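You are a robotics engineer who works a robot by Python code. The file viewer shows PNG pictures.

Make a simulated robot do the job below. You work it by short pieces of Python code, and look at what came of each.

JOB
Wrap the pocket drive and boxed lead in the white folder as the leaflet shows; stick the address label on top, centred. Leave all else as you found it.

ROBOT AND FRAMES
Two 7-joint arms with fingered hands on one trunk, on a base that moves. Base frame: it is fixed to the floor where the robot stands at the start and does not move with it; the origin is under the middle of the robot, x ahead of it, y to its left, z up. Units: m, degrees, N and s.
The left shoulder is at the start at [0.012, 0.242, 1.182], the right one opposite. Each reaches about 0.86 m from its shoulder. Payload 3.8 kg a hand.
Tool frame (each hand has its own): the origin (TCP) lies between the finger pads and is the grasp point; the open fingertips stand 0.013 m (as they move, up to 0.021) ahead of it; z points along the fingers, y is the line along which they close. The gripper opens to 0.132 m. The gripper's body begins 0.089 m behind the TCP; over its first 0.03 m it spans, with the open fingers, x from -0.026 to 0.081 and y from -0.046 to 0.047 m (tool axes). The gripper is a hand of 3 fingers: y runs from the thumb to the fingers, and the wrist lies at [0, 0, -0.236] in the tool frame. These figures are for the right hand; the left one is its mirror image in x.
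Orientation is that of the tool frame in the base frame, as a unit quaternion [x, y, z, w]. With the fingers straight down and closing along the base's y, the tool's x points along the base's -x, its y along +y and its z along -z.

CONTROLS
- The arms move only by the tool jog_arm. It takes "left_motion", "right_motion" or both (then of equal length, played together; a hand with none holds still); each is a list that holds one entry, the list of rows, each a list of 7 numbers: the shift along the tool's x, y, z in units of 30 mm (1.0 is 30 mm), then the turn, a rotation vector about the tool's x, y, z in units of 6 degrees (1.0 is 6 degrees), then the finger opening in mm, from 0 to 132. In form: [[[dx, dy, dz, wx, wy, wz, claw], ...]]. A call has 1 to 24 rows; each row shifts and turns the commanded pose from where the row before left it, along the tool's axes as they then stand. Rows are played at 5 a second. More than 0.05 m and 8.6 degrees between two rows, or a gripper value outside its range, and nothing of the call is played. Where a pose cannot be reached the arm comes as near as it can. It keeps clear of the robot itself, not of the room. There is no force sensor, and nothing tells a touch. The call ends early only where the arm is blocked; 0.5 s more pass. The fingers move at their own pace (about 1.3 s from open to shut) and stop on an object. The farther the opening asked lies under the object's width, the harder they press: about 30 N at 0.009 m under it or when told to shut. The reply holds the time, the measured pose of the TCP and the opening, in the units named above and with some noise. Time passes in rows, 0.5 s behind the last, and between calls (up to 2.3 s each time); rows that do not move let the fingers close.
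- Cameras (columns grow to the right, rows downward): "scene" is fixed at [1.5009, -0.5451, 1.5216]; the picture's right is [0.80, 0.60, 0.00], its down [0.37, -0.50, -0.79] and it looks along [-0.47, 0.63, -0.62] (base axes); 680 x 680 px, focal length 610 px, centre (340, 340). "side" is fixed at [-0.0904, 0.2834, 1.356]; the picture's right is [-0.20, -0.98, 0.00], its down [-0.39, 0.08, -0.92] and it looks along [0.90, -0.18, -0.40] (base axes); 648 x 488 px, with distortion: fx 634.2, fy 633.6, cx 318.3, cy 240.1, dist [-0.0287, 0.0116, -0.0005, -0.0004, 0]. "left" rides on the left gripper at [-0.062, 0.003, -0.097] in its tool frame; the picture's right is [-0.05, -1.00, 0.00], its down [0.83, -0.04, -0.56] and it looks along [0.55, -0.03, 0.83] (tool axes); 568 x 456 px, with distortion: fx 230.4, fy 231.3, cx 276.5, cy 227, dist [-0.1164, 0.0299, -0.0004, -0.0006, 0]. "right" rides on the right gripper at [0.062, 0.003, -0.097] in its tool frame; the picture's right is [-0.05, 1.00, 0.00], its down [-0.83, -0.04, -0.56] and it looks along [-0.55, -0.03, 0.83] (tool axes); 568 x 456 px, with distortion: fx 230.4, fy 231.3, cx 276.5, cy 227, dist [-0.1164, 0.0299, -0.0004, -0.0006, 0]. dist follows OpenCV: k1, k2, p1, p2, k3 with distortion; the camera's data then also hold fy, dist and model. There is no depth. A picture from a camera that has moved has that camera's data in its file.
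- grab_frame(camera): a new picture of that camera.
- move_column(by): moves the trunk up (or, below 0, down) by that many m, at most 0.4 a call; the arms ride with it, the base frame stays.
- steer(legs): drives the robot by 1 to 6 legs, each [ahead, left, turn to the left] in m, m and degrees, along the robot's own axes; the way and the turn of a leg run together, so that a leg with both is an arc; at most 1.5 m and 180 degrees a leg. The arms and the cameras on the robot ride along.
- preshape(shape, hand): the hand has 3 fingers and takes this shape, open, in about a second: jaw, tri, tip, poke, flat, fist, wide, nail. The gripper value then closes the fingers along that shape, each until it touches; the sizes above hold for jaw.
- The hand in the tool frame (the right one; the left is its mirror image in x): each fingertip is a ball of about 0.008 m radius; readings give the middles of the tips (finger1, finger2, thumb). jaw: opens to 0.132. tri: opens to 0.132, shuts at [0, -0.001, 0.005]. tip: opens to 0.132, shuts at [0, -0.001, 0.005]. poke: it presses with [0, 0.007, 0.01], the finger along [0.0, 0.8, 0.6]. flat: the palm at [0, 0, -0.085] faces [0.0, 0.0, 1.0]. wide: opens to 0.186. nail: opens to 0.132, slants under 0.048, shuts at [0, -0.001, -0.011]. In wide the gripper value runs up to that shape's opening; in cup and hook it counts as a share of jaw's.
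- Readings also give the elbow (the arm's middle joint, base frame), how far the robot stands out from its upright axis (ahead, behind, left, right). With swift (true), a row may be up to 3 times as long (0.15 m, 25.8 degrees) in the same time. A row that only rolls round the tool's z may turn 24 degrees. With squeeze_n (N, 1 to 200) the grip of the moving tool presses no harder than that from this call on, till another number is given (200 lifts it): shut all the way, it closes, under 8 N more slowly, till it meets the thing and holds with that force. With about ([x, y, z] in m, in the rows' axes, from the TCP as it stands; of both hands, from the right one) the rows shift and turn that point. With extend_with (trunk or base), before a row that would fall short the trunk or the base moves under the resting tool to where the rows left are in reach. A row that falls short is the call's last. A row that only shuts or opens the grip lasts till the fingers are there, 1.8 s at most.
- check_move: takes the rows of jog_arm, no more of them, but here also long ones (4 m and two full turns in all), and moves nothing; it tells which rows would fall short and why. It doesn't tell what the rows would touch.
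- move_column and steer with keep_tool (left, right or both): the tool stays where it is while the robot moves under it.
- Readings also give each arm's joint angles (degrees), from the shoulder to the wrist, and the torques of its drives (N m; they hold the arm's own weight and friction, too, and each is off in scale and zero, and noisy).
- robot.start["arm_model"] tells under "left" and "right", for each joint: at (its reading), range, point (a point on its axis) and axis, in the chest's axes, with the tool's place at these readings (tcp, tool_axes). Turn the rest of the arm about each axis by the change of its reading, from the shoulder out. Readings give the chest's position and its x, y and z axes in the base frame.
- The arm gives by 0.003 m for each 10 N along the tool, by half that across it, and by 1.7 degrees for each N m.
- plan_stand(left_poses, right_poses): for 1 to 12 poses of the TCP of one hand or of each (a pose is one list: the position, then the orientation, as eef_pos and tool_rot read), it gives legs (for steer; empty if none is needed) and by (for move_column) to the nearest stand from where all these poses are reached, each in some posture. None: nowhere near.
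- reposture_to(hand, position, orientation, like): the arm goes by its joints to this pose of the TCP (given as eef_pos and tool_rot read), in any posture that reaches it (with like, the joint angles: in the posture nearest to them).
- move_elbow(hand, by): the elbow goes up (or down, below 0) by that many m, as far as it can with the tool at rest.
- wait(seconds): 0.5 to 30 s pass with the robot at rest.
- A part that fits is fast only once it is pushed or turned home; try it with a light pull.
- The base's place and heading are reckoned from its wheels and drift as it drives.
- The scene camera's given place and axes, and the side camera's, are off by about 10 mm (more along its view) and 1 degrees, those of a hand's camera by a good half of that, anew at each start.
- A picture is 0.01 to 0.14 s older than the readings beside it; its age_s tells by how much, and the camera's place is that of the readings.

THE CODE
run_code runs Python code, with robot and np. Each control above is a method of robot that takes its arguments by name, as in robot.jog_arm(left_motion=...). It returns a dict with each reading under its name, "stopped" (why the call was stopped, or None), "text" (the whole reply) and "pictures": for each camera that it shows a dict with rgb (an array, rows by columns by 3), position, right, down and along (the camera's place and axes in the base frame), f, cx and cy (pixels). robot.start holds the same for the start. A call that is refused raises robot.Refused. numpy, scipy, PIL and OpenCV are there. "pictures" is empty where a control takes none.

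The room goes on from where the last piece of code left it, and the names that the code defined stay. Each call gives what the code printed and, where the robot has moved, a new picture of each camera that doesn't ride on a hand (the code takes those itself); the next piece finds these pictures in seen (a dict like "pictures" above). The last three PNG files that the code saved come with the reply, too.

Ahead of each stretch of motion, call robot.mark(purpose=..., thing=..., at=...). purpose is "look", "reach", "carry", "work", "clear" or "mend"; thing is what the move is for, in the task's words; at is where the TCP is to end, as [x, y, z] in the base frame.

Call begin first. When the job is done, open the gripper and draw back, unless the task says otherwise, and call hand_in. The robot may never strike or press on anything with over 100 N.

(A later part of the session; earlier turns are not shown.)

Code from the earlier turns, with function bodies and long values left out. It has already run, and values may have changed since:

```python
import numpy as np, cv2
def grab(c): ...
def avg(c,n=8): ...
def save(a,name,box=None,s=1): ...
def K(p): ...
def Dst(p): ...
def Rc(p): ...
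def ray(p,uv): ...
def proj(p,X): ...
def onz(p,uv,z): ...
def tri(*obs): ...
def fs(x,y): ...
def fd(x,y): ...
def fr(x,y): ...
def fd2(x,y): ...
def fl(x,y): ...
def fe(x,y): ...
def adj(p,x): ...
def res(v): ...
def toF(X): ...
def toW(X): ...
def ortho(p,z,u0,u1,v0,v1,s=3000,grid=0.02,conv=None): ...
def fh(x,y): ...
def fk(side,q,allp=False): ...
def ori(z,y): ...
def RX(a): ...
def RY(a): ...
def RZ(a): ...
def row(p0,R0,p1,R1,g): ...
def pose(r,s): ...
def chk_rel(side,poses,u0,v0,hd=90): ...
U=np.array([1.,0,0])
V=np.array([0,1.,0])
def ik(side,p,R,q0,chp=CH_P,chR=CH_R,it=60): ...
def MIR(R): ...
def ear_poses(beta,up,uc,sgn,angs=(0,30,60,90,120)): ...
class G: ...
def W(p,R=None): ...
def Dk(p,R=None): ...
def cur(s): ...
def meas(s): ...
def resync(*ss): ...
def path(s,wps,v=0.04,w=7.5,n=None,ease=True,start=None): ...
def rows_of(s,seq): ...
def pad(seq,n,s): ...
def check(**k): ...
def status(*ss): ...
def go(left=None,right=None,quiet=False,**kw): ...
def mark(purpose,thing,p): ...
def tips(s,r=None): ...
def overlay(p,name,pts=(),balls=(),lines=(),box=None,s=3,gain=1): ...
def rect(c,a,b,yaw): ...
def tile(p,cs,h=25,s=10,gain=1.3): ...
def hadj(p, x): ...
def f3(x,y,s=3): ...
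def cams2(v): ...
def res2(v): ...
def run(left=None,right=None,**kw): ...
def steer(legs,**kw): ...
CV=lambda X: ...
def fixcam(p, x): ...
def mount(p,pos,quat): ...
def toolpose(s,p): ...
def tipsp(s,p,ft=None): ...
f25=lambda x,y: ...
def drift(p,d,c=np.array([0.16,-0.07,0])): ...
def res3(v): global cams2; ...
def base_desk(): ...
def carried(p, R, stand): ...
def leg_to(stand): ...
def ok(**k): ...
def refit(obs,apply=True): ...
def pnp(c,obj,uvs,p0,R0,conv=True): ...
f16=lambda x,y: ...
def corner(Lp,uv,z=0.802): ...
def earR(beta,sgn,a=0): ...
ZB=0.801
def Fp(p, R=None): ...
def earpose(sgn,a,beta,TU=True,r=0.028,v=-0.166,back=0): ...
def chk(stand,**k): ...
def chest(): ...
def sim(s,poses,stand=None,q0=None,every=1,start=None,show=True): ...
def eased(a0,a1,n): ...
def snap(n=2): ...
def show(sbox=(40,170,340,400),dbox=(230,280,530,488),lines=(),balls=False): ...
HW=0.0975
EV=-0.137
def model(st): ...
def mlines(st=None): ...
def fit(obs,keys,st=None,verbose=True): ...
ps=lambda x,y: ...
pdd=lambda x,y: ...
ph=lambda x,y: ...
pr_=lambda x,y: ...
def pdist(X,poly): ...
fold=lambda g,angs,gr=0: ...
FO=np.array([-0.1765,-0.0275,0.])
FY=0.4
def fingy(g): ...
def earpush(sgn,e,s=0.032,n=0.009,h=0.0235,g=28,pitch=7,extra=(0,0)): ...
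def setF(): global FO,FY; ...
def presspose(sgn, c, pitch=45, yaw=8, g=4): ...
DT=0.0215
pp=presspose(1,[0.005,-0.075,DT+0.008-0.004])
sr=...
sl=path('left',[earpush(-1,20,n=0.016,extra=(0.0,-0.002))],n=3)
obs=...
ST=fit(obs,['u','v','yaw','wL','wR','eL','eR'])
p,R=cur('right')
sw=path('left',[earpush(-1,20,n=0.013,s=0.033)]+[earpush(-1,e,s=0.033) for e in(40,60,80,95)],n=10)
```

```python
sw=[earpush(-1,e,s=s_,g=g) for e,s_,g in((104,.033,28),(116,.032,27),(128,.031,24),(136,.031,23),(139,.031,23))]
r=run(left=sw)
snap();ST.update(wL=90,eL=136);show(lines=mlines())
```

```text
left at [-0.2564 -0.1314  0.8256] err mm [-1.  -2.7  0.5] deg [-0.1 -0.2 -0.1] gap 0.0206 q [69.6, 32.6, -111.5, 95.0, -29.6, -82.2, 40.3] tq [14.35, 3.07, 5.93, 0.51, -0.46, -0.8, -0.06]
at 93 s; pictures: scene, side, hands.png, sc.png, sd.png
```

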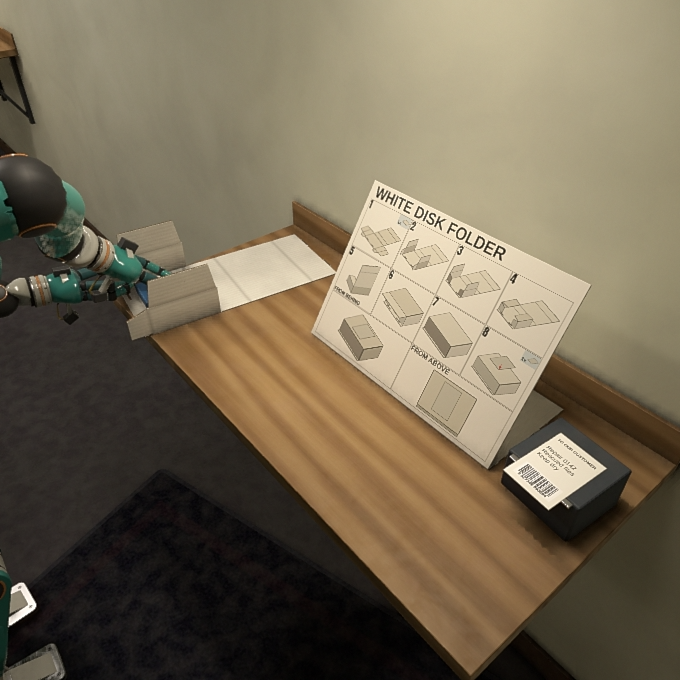

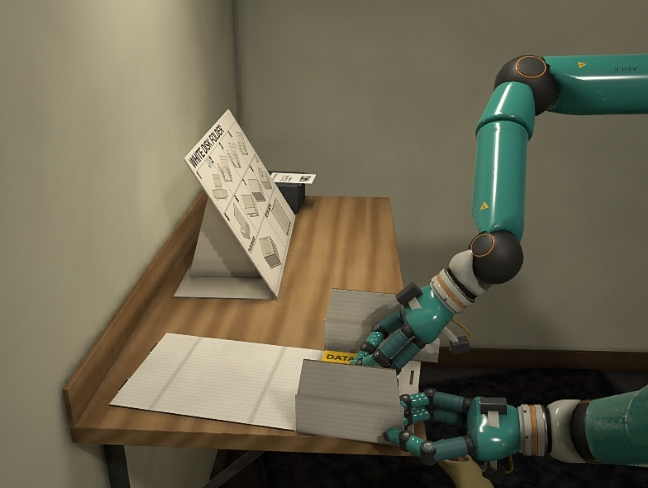

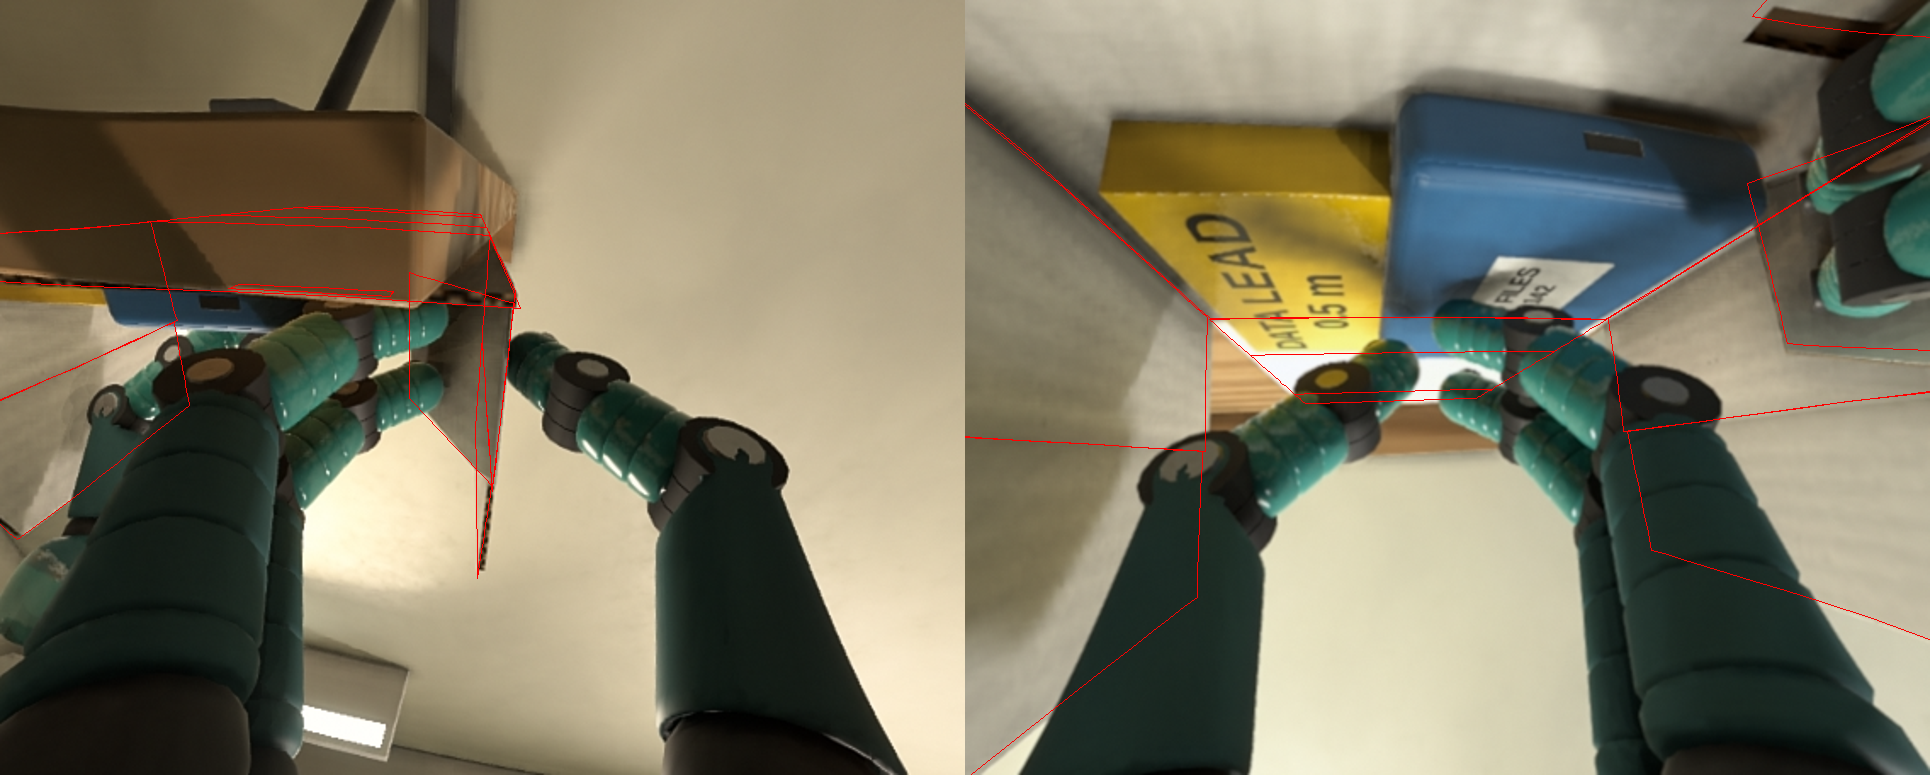

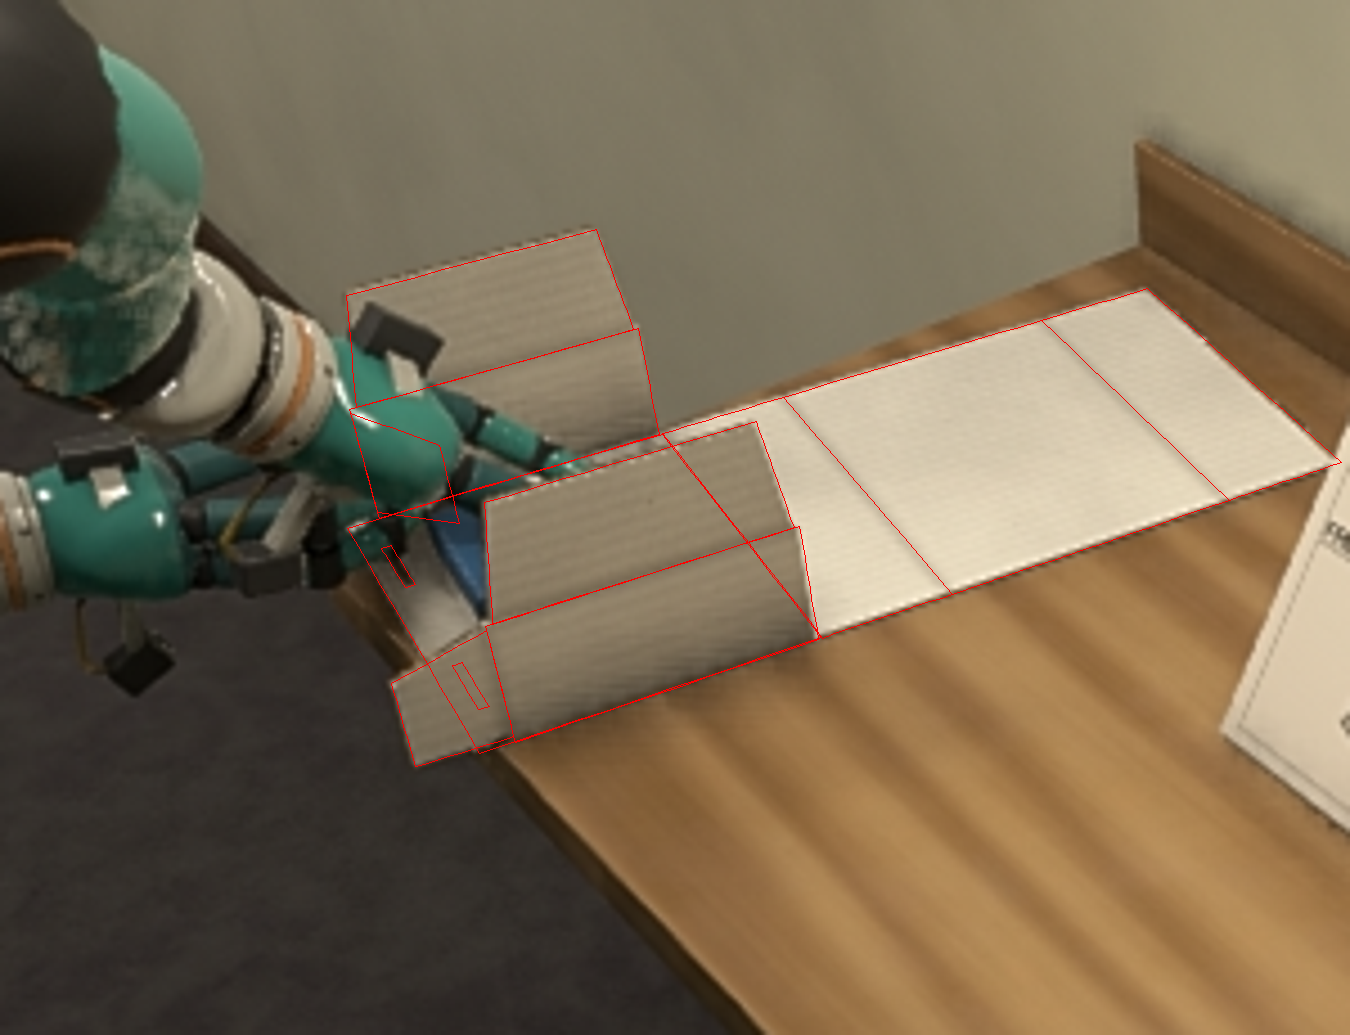

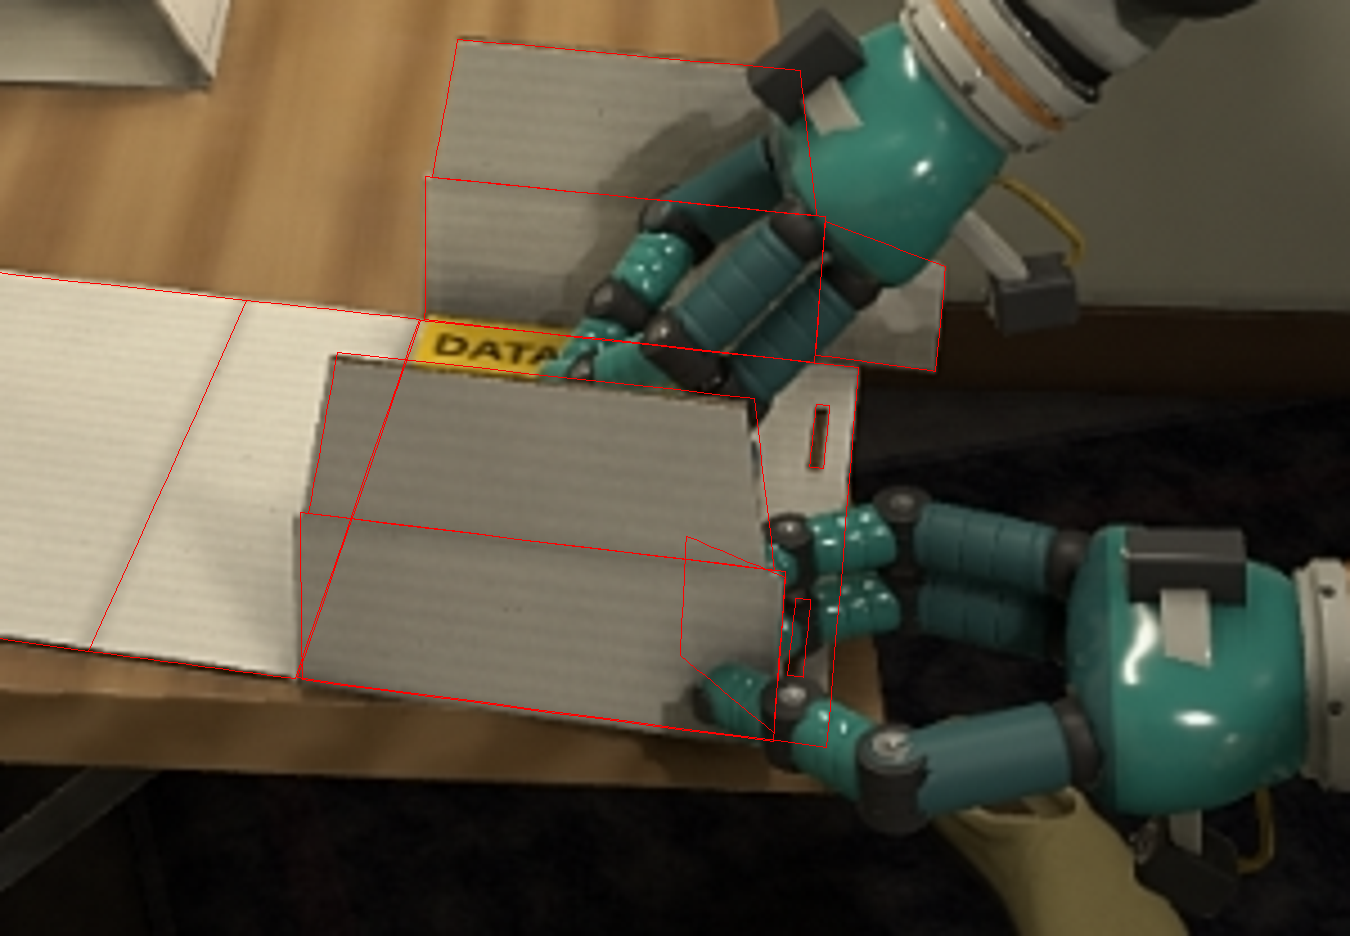

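```python
n=20
ppl=presspose(-1,[0.015,-0.075,DT+0.008-0.005])
sl=path('left',[earpush(-1,110,g=28),earpush(-1,85,extra=(0,-0.018),g=26)],n=5)
sl+=path('left',[presspose(-1,[0.045,-0.185,0.055],pitch=25,g=10),presspose(-1,[0.017,-0.105,0.052]),presspose(-1,[0.015,-0.075,DT+0.016]),ppl],start=sl[-1],n=15)
sr=path('right',[presspose(1,[0.008,-0.085,0.05]),presspose(1,[0.035,-0.205,0.06],pitch=32,g=12),earpush(1,0,extra=(0.004,-0.036),h=0.032,pitch=14),earpush(1,0,n=0.018,s=0.034)],n=19)
mark('reach','white folder',sr[-1][0])
r=run(left=sl,right=sr)
snap();ST.update(wL=90,eL=90);show(lines=mlines())
```

```text
STOPPED stopped in row 14 (left hand): the arm was blocked; the commanded pose is now the measured one time_s: 96.1
left_eef_pos: [0.5977, -0.0454, 0.8471]
left_tool_rot: [0.732, 0.392, 0.474, -0.291]
left_finger_gap: 0.0098
left_shape: jaw
left_fingertips: [[-0.0117, 0.0146, 0.0043], [0.012, 0.0092, 0.0035], [-0.0004, -0.0131, 0.0037]]
left_joint angles: [75.8, 26.8, -106.7, 112.0, -10.7, -85.2, 22.6]
left_joint torques: [15.55, 1.88, 8.12, 2.12, -1.65, -0.78, 0.03]
left_elbow: [0.2604, -0.1013, 1.0811]
right_eef_pos: [0.6511, -0.0679, 0.8823]
right_tool_rot: [-0.474, 0.696, 0.326, 0.429]
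right_finger_gap: 0.0302
right_shape: jaw
right_fingertips: [[0.0117, 0.0354, 0.0068], [-0.012, 0.0196, 0.0062], [0.0008, -0.021, 0.0058]]
right_joint angles: [91.5, 28.5, -118.1, 122.8, 11.7, -101.9, 52.0]
right_joint torques: [11.53, 1.92, 2.6, 2.65, 0.11, 0.28, -0.13]
right_elbow: [0.8113, -0.2191, 1.1688]
left joints allow a turn about the tool's z of: [250.0, -240.0]
right joints allow a turn about the tool's z of: [220.0, -260.0]
trunk travel left (down, up): [-0.482, 0.0]
robot x, y, heading: [0.4621, -0.4821, 75.8]
stands out: [0.48, 0.28, 0.357, 0.348]
chest position: [0.4556, -0.5016, 1.183]
chest axes: [[0.244, 0.9624, -0.1192], [-0.9693, 0.2457, -0.0004], [0.0289, 0.1156, 0.9929]]
stopped in row 14 (left hand): the arm was blocked; the commanded pose is now the measured one
left at [-0.1521 -0.2162  0.8471] err mm [   0.7 -129.4    9.6] deg [22.5 -3.5 -2. ] gap 0.0098 q [75.8, 26.8, -106.7, 112.0, -10.7, -85.2, 22.6] tq [15.55, 1.88, 8.12, 2.12, -1.65, -0.78, 0.03]
right at [-0.0948 -0.225   0.8823] err mm [-57.4 -13.5  57.2] deg [-17.4   4.8   2.9] gap 0.0302 q [91.5, 28.5, -118.1, 122.8, 11.7, -101.9, 52.0] tq [11.53, 1.92, 2.6, 2.65, 0.11, 0.28, -0.13]
Traceback (most recent call last):
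  File "code61", line 8, in <module>
    r=run(left=sl,right=sr)
  File "code16", line 13, in run
    return go(left=left,right=right,**kw)
  File "code10", line 61, in go
    print('STOPPED',r['stopped'],r['text']);status(*k);raise RuntimeError('stopped')
                                                       ^^^^^^^^^^^^^^^^^^^^^^^^^^^^^
RuntimeError: stopped
at 96 s; pictures: scene, side
```

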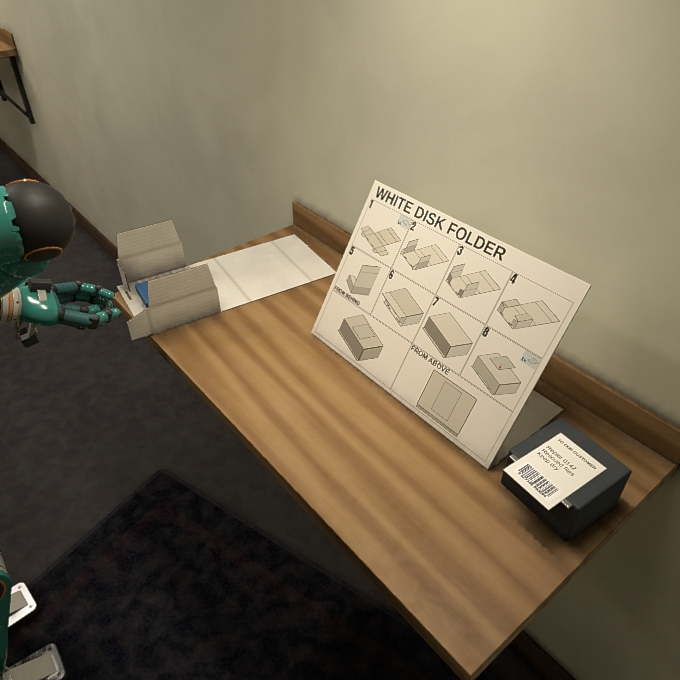

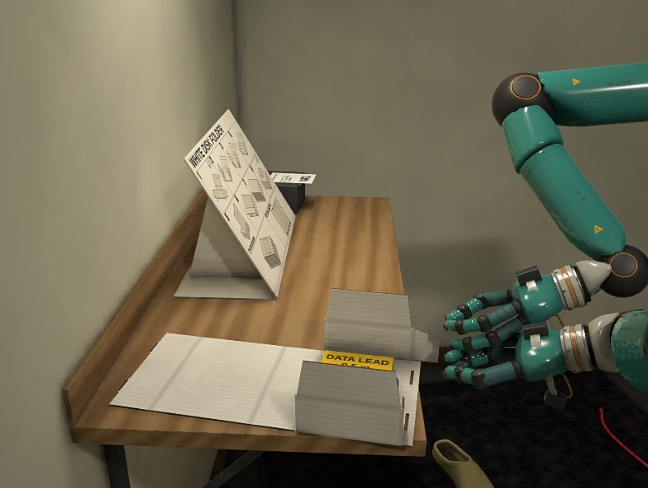

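```python
resync();G.g['left']=10;G.g['right']=28
def presspose(sgn,c,pitch=45,yaw=8,g=4):
    # lower fingertip's ball centre at c (given for the right hand; mirrored for the left)
    Q=RZ(yaw)@RX(-pitch)@ori(V,-U);p=np.array(c,float)-Q@[0.012,fingy(g),0.005]
    if sgn<0: p=p*[-1,1,1];Q=MIR(Q)
    return (*Fp(p,Q),g)
pl,Rl=cur('left');pr,Rr=cur('right')
ppl=presspose(-1,[0.015,-0.075,DT+0.008-0.005])
sl=path('left',[(pl+[-0.03,0.003,0.003],None,8),presspose(-1,[0.02,-0.15,0.056],pitch=36,g=6),presspose(-1,[0.016,-0.09,0.048]),presspose(-1,[0.015,-0.075,DT+0.016]),ppl],n=14)
sr=path('right',[(pr+[0.035,-0.012,-0.002],None,28),earpush(1,0,extra=(0.008,-0.034),h=0.034,pitch=14),earpush(1,0,n=0.018,s=0.034)],n=12)
for a,b in list(zip(sl,pad(sr,14,'right')))[::2]: print(a[0],b[0],np.linalg.norm(a[0]-b[0]).round(3))
mark('mend','white folder',sr[-1][0])
r=run(left=sl,right=sr)
snap();ST.update(wL=90,eL=90);show(lines=mlines())
```

```text
[-0.1619 -0.2159  0.8476] [-0.0872 -0.2276  0.8822] 0.083
[-0.1814 -0.2135  0.8499] [-0.0686 -0.234   0.8814] 0.119
[-0.1926 -0.1983  0.8583] [-0.0541 -0.2391  0.8743] 0.145
[-0.1993 -0.1627  0.8694] [-0.0456 -0.2424  0.8455] 0.175
[-0.1932 -0.125   0.8669] [-0.0405 -0.2375  0.8312] 0.193
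[-0.1851 -0.0949  0.8602] [-0.0381 -0.2192  0.8262] 0.195
[-0.1825 -0.0826  0.8463] [-0.0374 -0.2114  0.8251] 0.195
left at [-0.1789 -0.0817  0.8428] err mm [3.7 0.9 5.3] deg [-0.8 -0.8 -0. ] gap 0.0041 q [89.1, 31.8, -102.1, 88.0, 32.9, -47.1, 4.2] tq [7.13, 2.84, 0.39, 0.31, 1.48, -0.63, -0.17]
right at [-0.0362 -0.2093  0.8244] err mm [ 1.2  2.1 -0.7] deg [ 0.5 -0.4  0.5] gap 0.027 q [76.4, 25.3, -127.4, 105.5, -10.3, -111.7, 53.6] tq [13.94, 3.63, 2.24, 2.04, -0.26, -0.85, 0.01]
at 100 s; pictures: scene, side, hands.png, sc.png, sd.png
```

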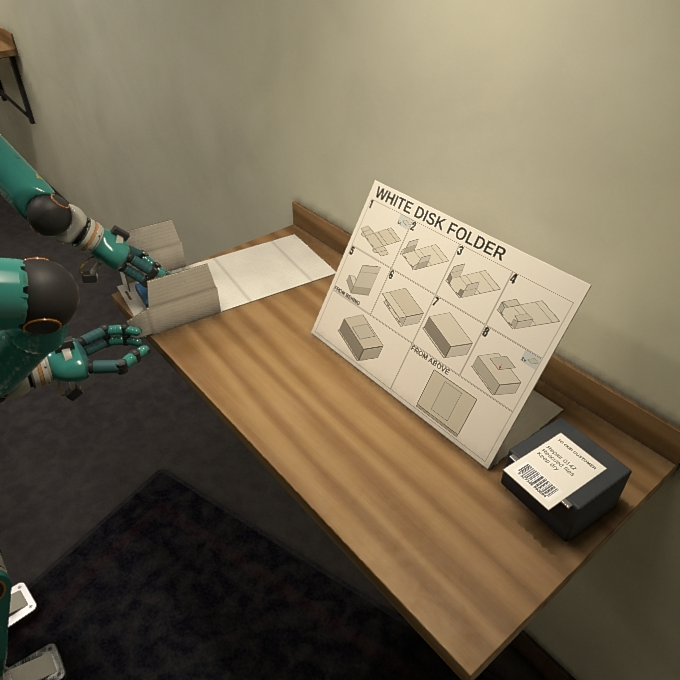

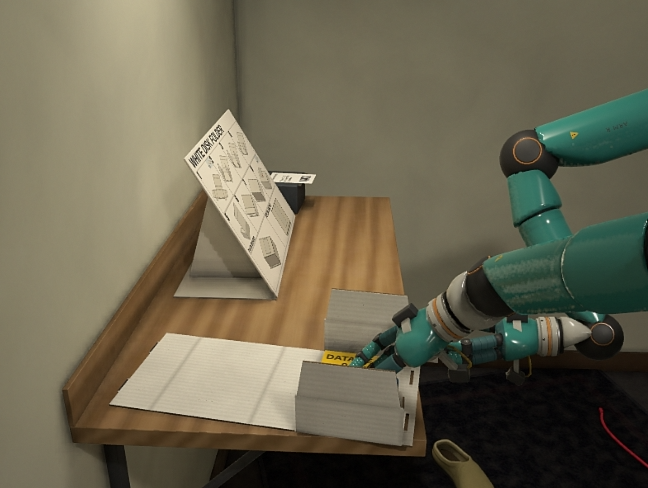

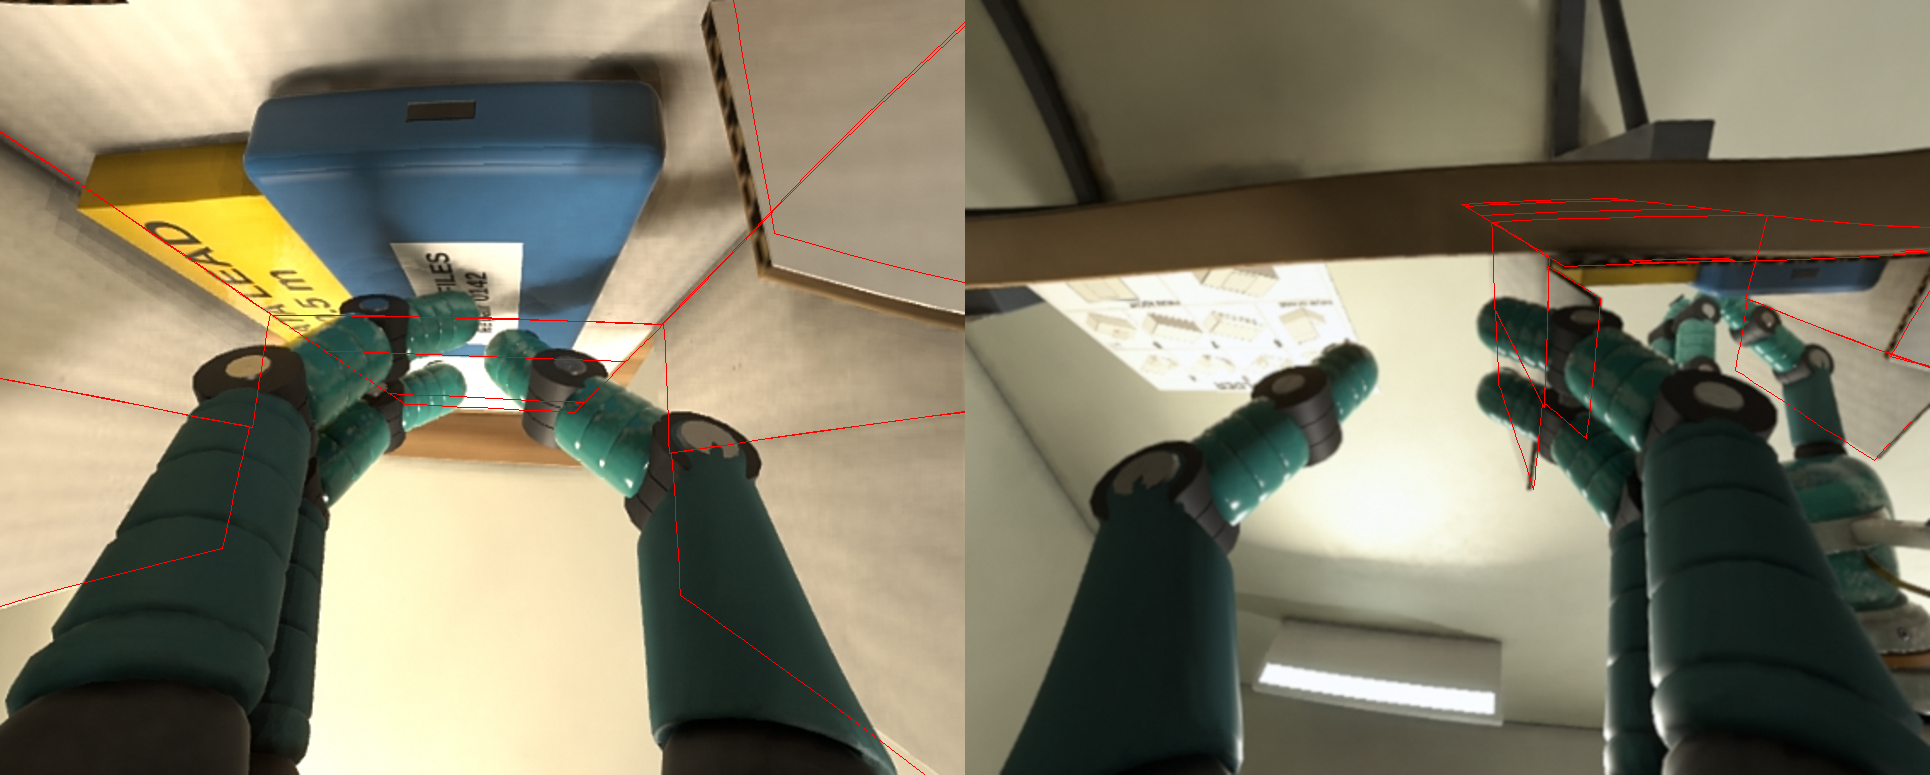

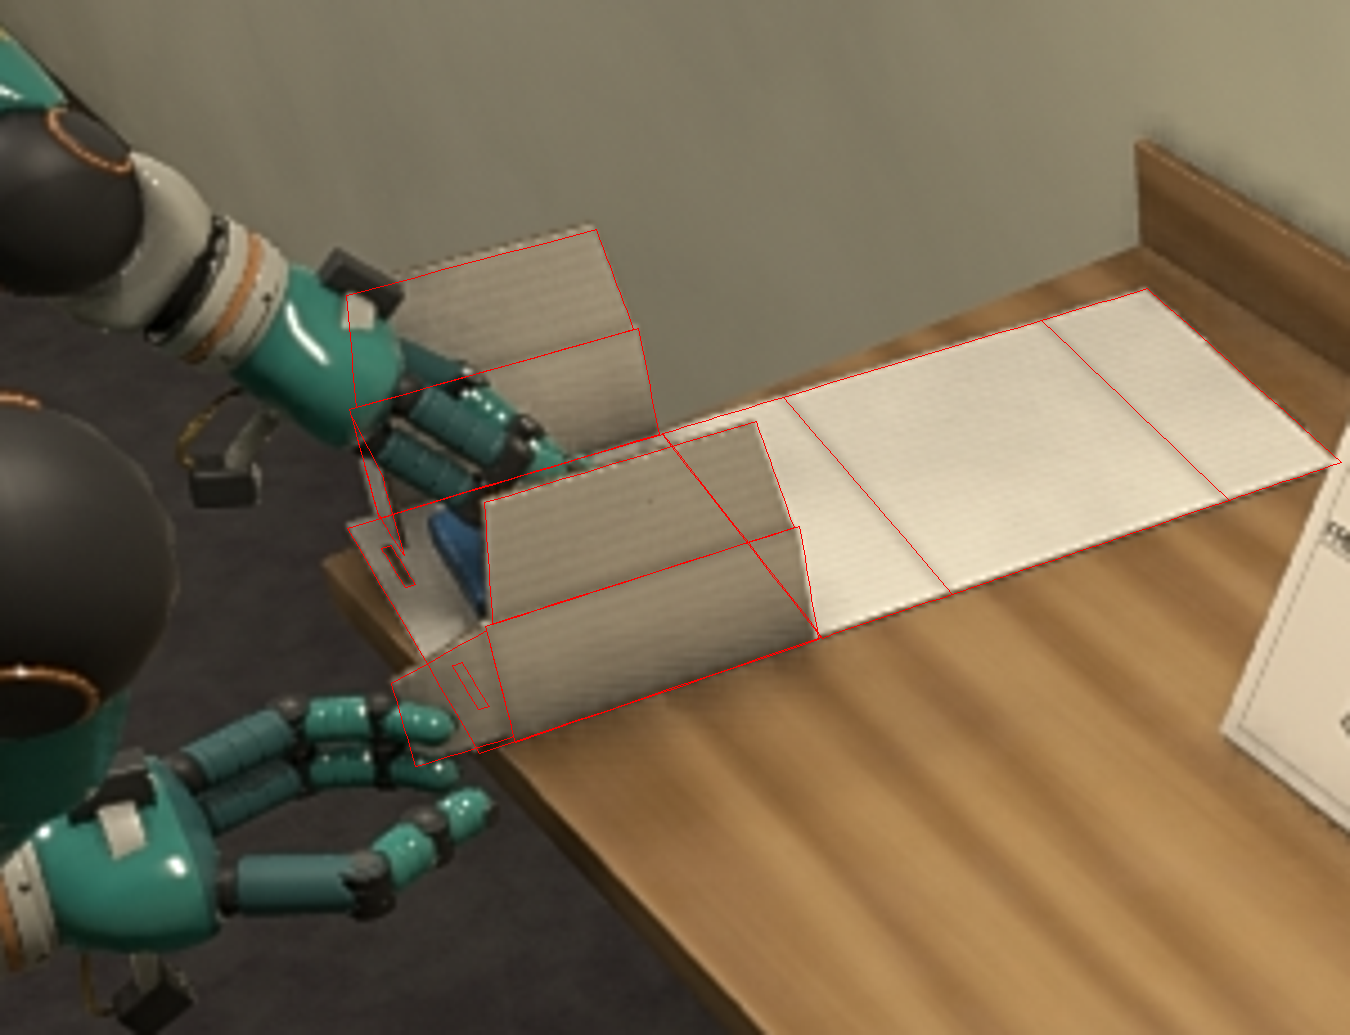

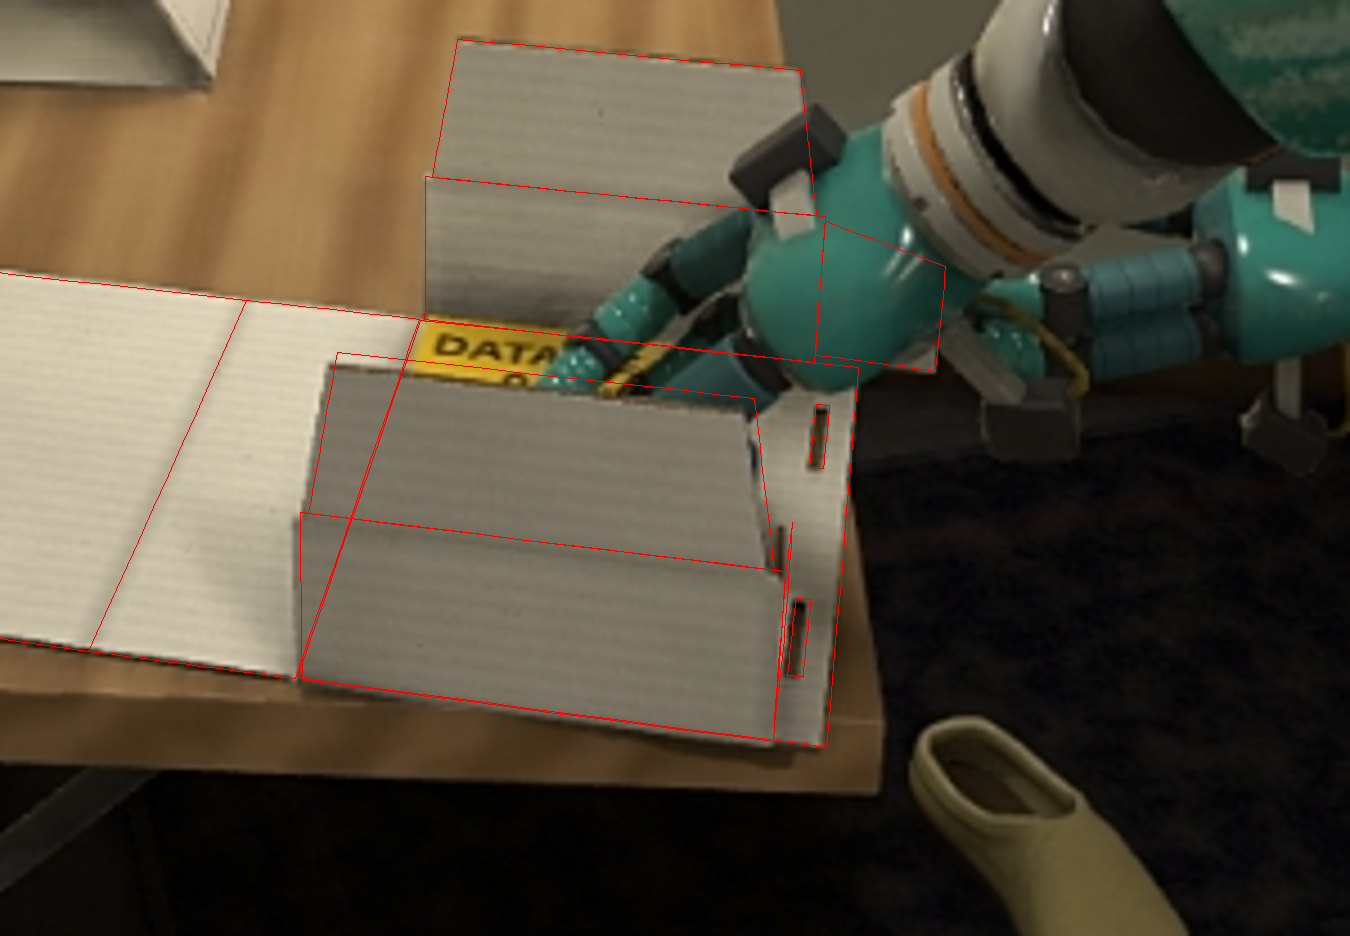

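```python
def earpush(sgn,e,s=0.032,n=0.009,h=0.0235,g=28,pitch=7,extra=(0,0),yaw=0):
    Q=RZ(yaw)@RX(-pitch)@ori(V,-U);er=np.radians(e)
    c=np.array([HW-s*np.sin(er)+n*np.cos(er)+extra[0],EV-s*np.cos(er)-n*np.sin(er)+extra[1],h])
    p=c-Q@[0,fingy(g),0.005]
    if sgn<0: p=p*[-1,1,1];Q=MIR(Q)
    return (*Fp(p,Q),g)
kw=dict(yaw=4,pitch=9,h=0.0245)
sw=path('right',[earpush(1,8,n=0.013,s=0.033,**kw)]+[earpush(1,e,s=0.033,**kw) for e in(30,50,70,90,105)]+[earpush(1,120,s=0.031,g=26,**kw),earpush(1,134,s=0.031,g=24,**kw)],n=16)
sim('right',sw,every=5)
mark('work','white folder',sw[-1][0])
r=run(right=sw)
snap();ST.update(wL=88,eL=93,wR=90,eR=134);show(lines=mlines())
```

```text
r 0 [  76   26 -126  107  -11 -111   52] 
r 5 [  74   29 -122  108  -16 -107   46] 
r 10 [  71   27 -114  101  -17 -101   40] 
r 15 [  69   29 -109   98  -20  -96   37] 
right at [-0.0798 -0.1536  0.8261] err mm [-1.7  1.1 -0.2] deg [ 1.  -0.5  0.8] gap 0.0237 q [73.4, 27.2, -115.8, 97.6, -16.1, -97.2, 42.5] tq [15.69, 4.98, 3.21, -0.18, -0.28, -0.78, 0.05]
at 104 s; pictures: scene, side, hands.png, sc.png, sd.png
```

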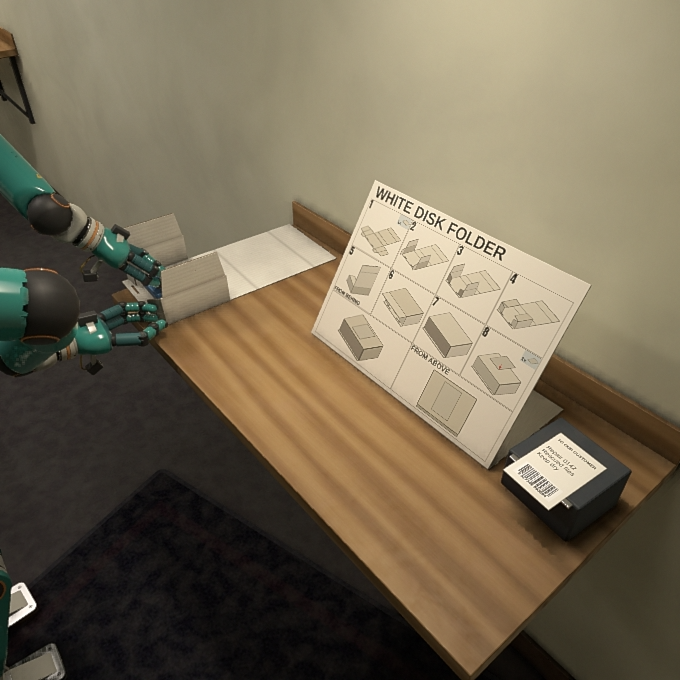

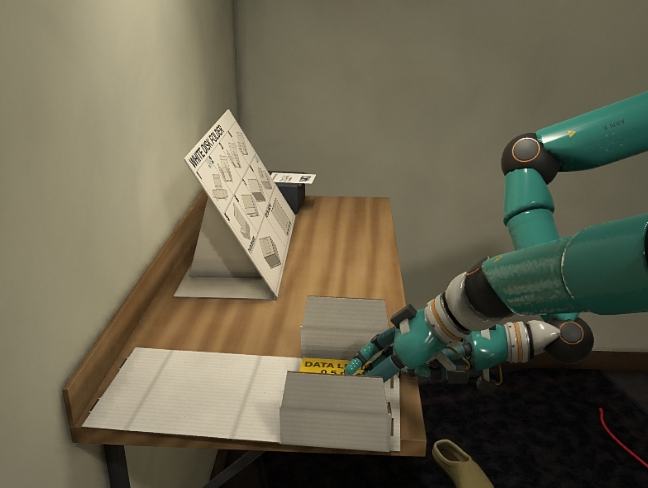

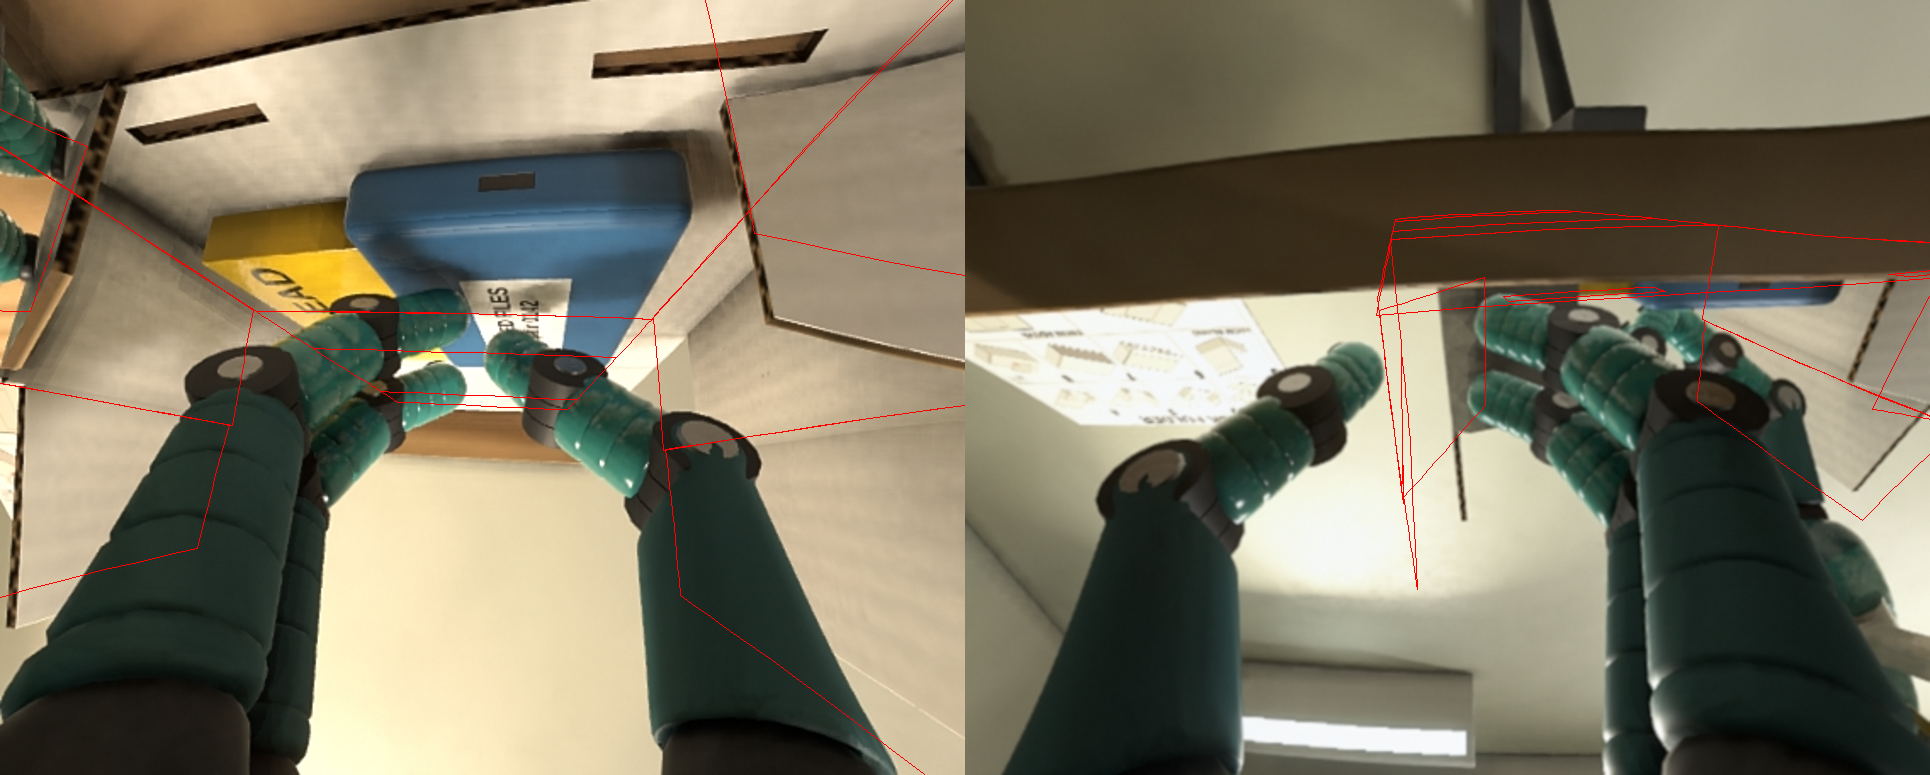

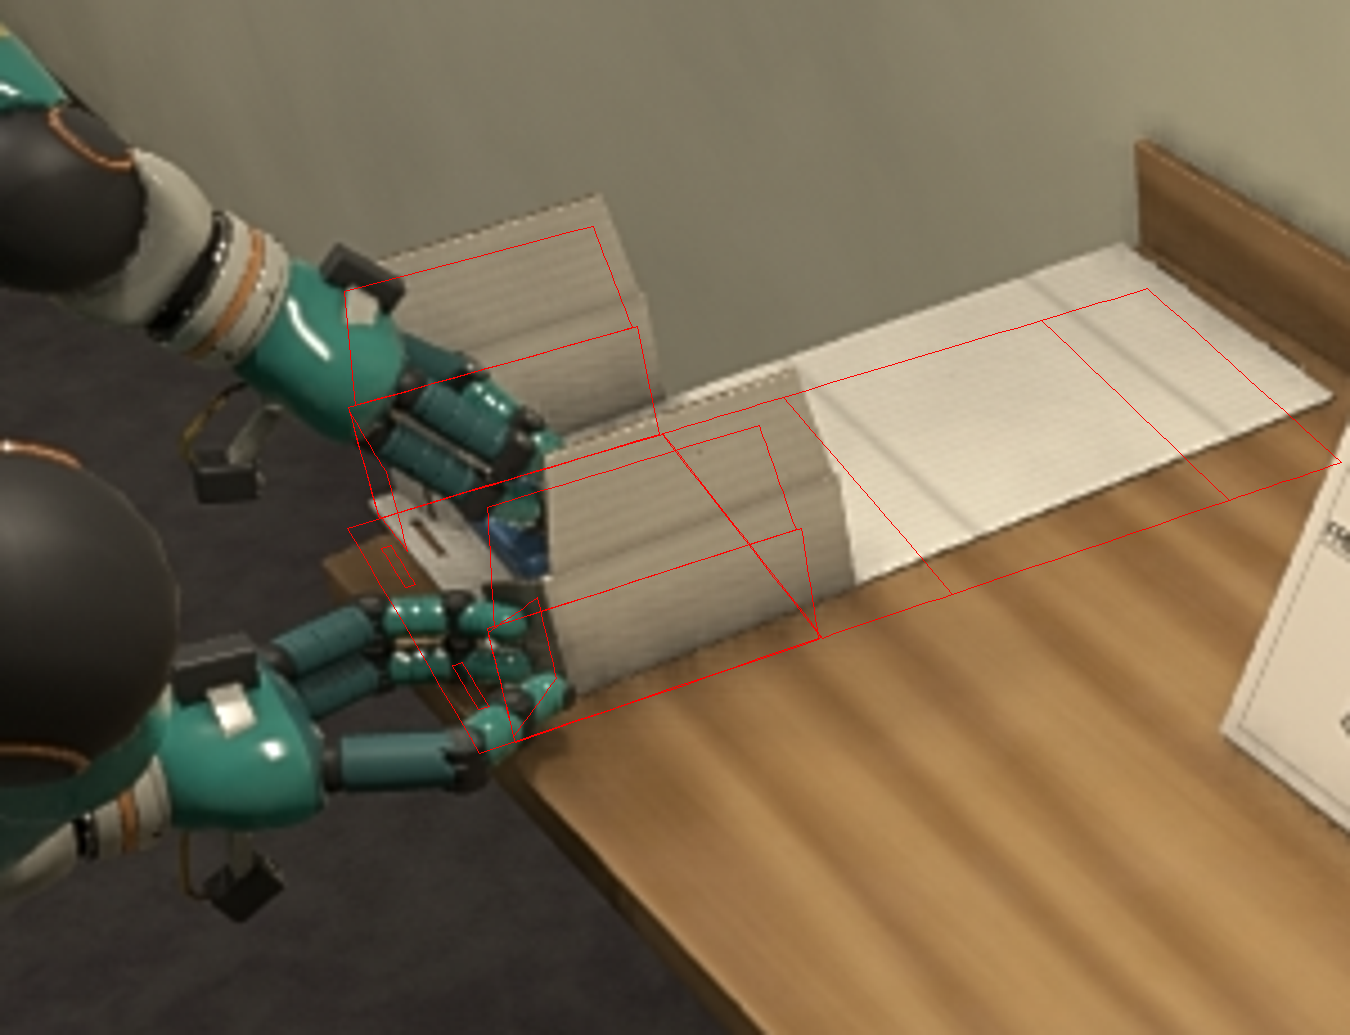

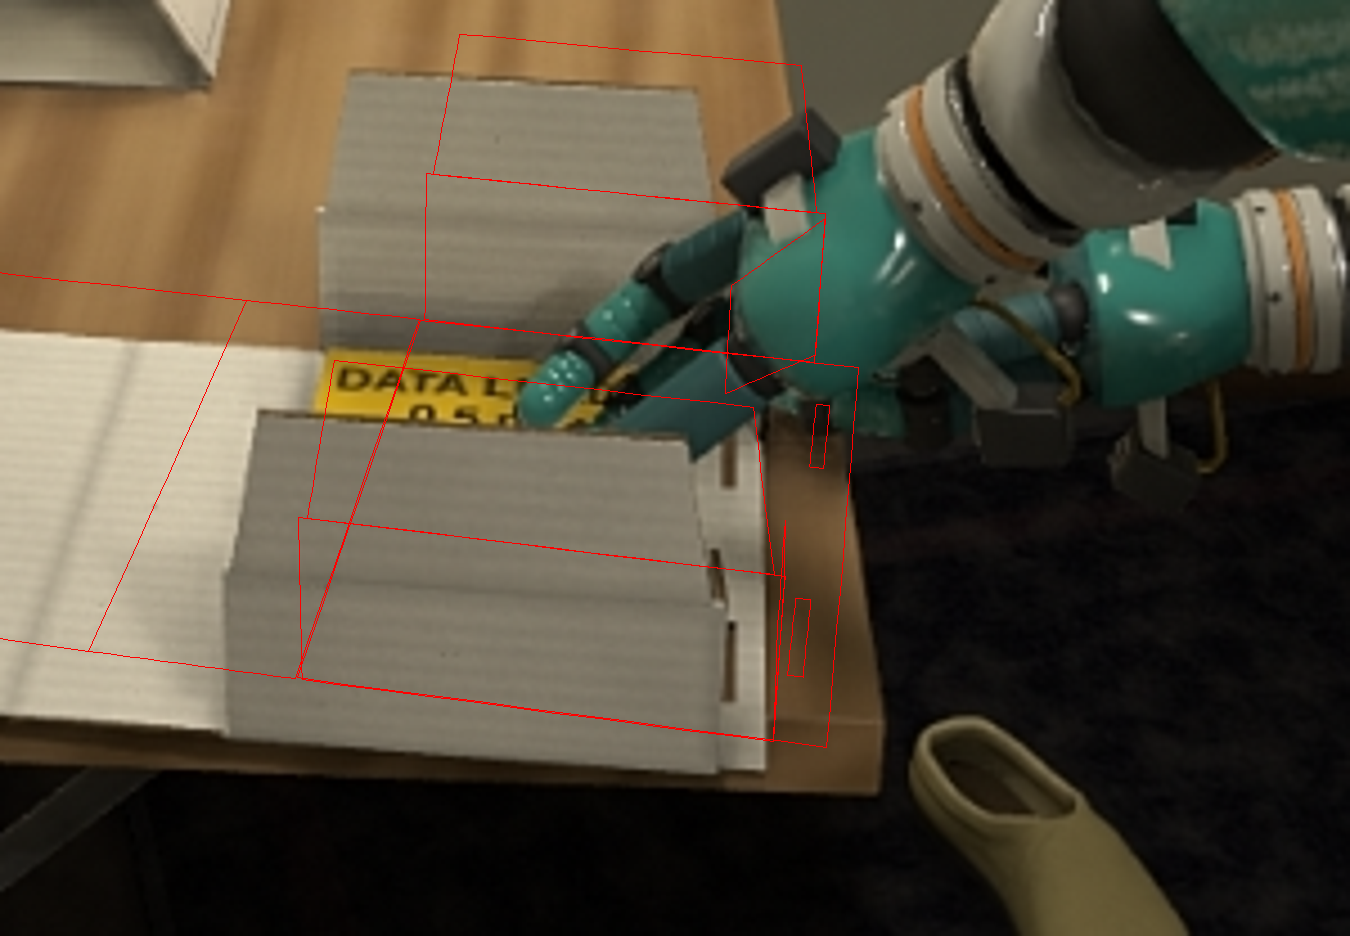

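```python
obs=[(G.Sc,k,ps(*q)) for k,q in dict(Lf1b=(599,194),Rf1f=(547,453),Rf1b=(797,367),f1L=(1119,241),f1R=(1334,397),Rw0b=(856,584),Lw1b=(642,296),bLf=(369,504),Re1h=(485,583)).items()]+[(G.Dc,k,pdd(*q)) for k,q in dict(Rf1b=(349,71),Rf1f=(697,88),Lf1b=(258,409),Lf1f=(686,434),Lw0b=(229,735),Lw1b=(223,572),Rw1b=(318,208),bLf=(765,769)).items()]+[(G.Lc,'Rf1f',ph(10,627)),(G.Lc,'Re1l',ph(117,88)),(G.Lc,'Re1h',ph(66,272)),(G.Lc,'Le1h',ph(766,325)),(G.Lc,'Le1l',ph(724,103)),(G.Rc,'Rf1f',pr_(1464,520)),(G.Rc,'Lf1f',pr_(1856,490))]
ST=fit(obs,['u','v','yaw','wL','wR','eL','eR']);setF()
overlay(G.Lc,'o1.png',box=(0,0,190,260),s=6,gain=1.2)
status();print(G.last['left_fingertips'],G.last['right_fingertips'])
def toFo(X): return RZ(-FY)@(np.array(X)-FO-[0,0,ZB])
print([toFo(Dk(t)) for t in tipsp('right',G.Rr)],[toFo(Dk(t)) for t in tipsp('left',G.L)])
```

```text
{'u': -0.173, 'v': 0.0102, 'yaw': -2.4, 'wL': 87.6, 'wR': 93.6, 'eL': 96.3, 'eR': 69.7} rms 1.04 [ 0.9  0.   1.   0.5  1.2 -0.3  0.7 -0.4  1.4 -1.2  1.7 -0.2  0.9 -0.7  0.9  0.2  1.5 -0.4 -1.9  0.2 -1.5  0.1  0.1  0.1  0.9  0.1 -0.1 -0.1 -0.  -0.4 -1.8
  0.5  0.4  0.1 -0.7  0.   2.4 -3.7 -0.2 -0.5  0.6 -1.7 -0.8  0.6 -0.  -0.6  0.2  1.3]
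left at [-0.1827 -0.079   0.8448] err mm [-0.1  3.6  7.3] deg [-0.4 -0.5  0.2] gap 0.0041 q [89.0, 31.9, -102.2, 87.8, 32.6, -47.3, 4.2] tq [7.62, -0.35, 1.76, 2.65, 1.59, 0.55, -0.11]
right at [-0.0798 -0.1536  0.8261] err mm [-1.7  1.1 -0.2] deg [ 1.  -0.5  0.8] gap 0.0237 q [73.4, 27.2, -115.8, 97.6, -16.1, -97.2, 42.5] tq [15.69, 4.98, 3.21, -0.18, -0.28, -0.78, 0.05]
[[-0.0124, 0.0111, 0.005], [0.0128, 0.0101, 0.0048], [0.0002, -0.0111, 0.0039]] [[0.0124, 0.0207, 0.006], [-0.0126, 0.0188, 0.0049], [-0.0005, -0.0211, 0.0041]]
[array([ 0.0796, -0.1561,  0.0117]), array([ 0.0814, -0.1537,  0.0366]), array([ 0.1213, -0.1568,  0.025 ])] [array([ 0.0037, -0.0974,  0.0308]), array([ 0.0066, -0.0799,  0.0487]), array([-0.0161, -0.0844,  0.0402])]
at 104 s; pictures: o1.png
```

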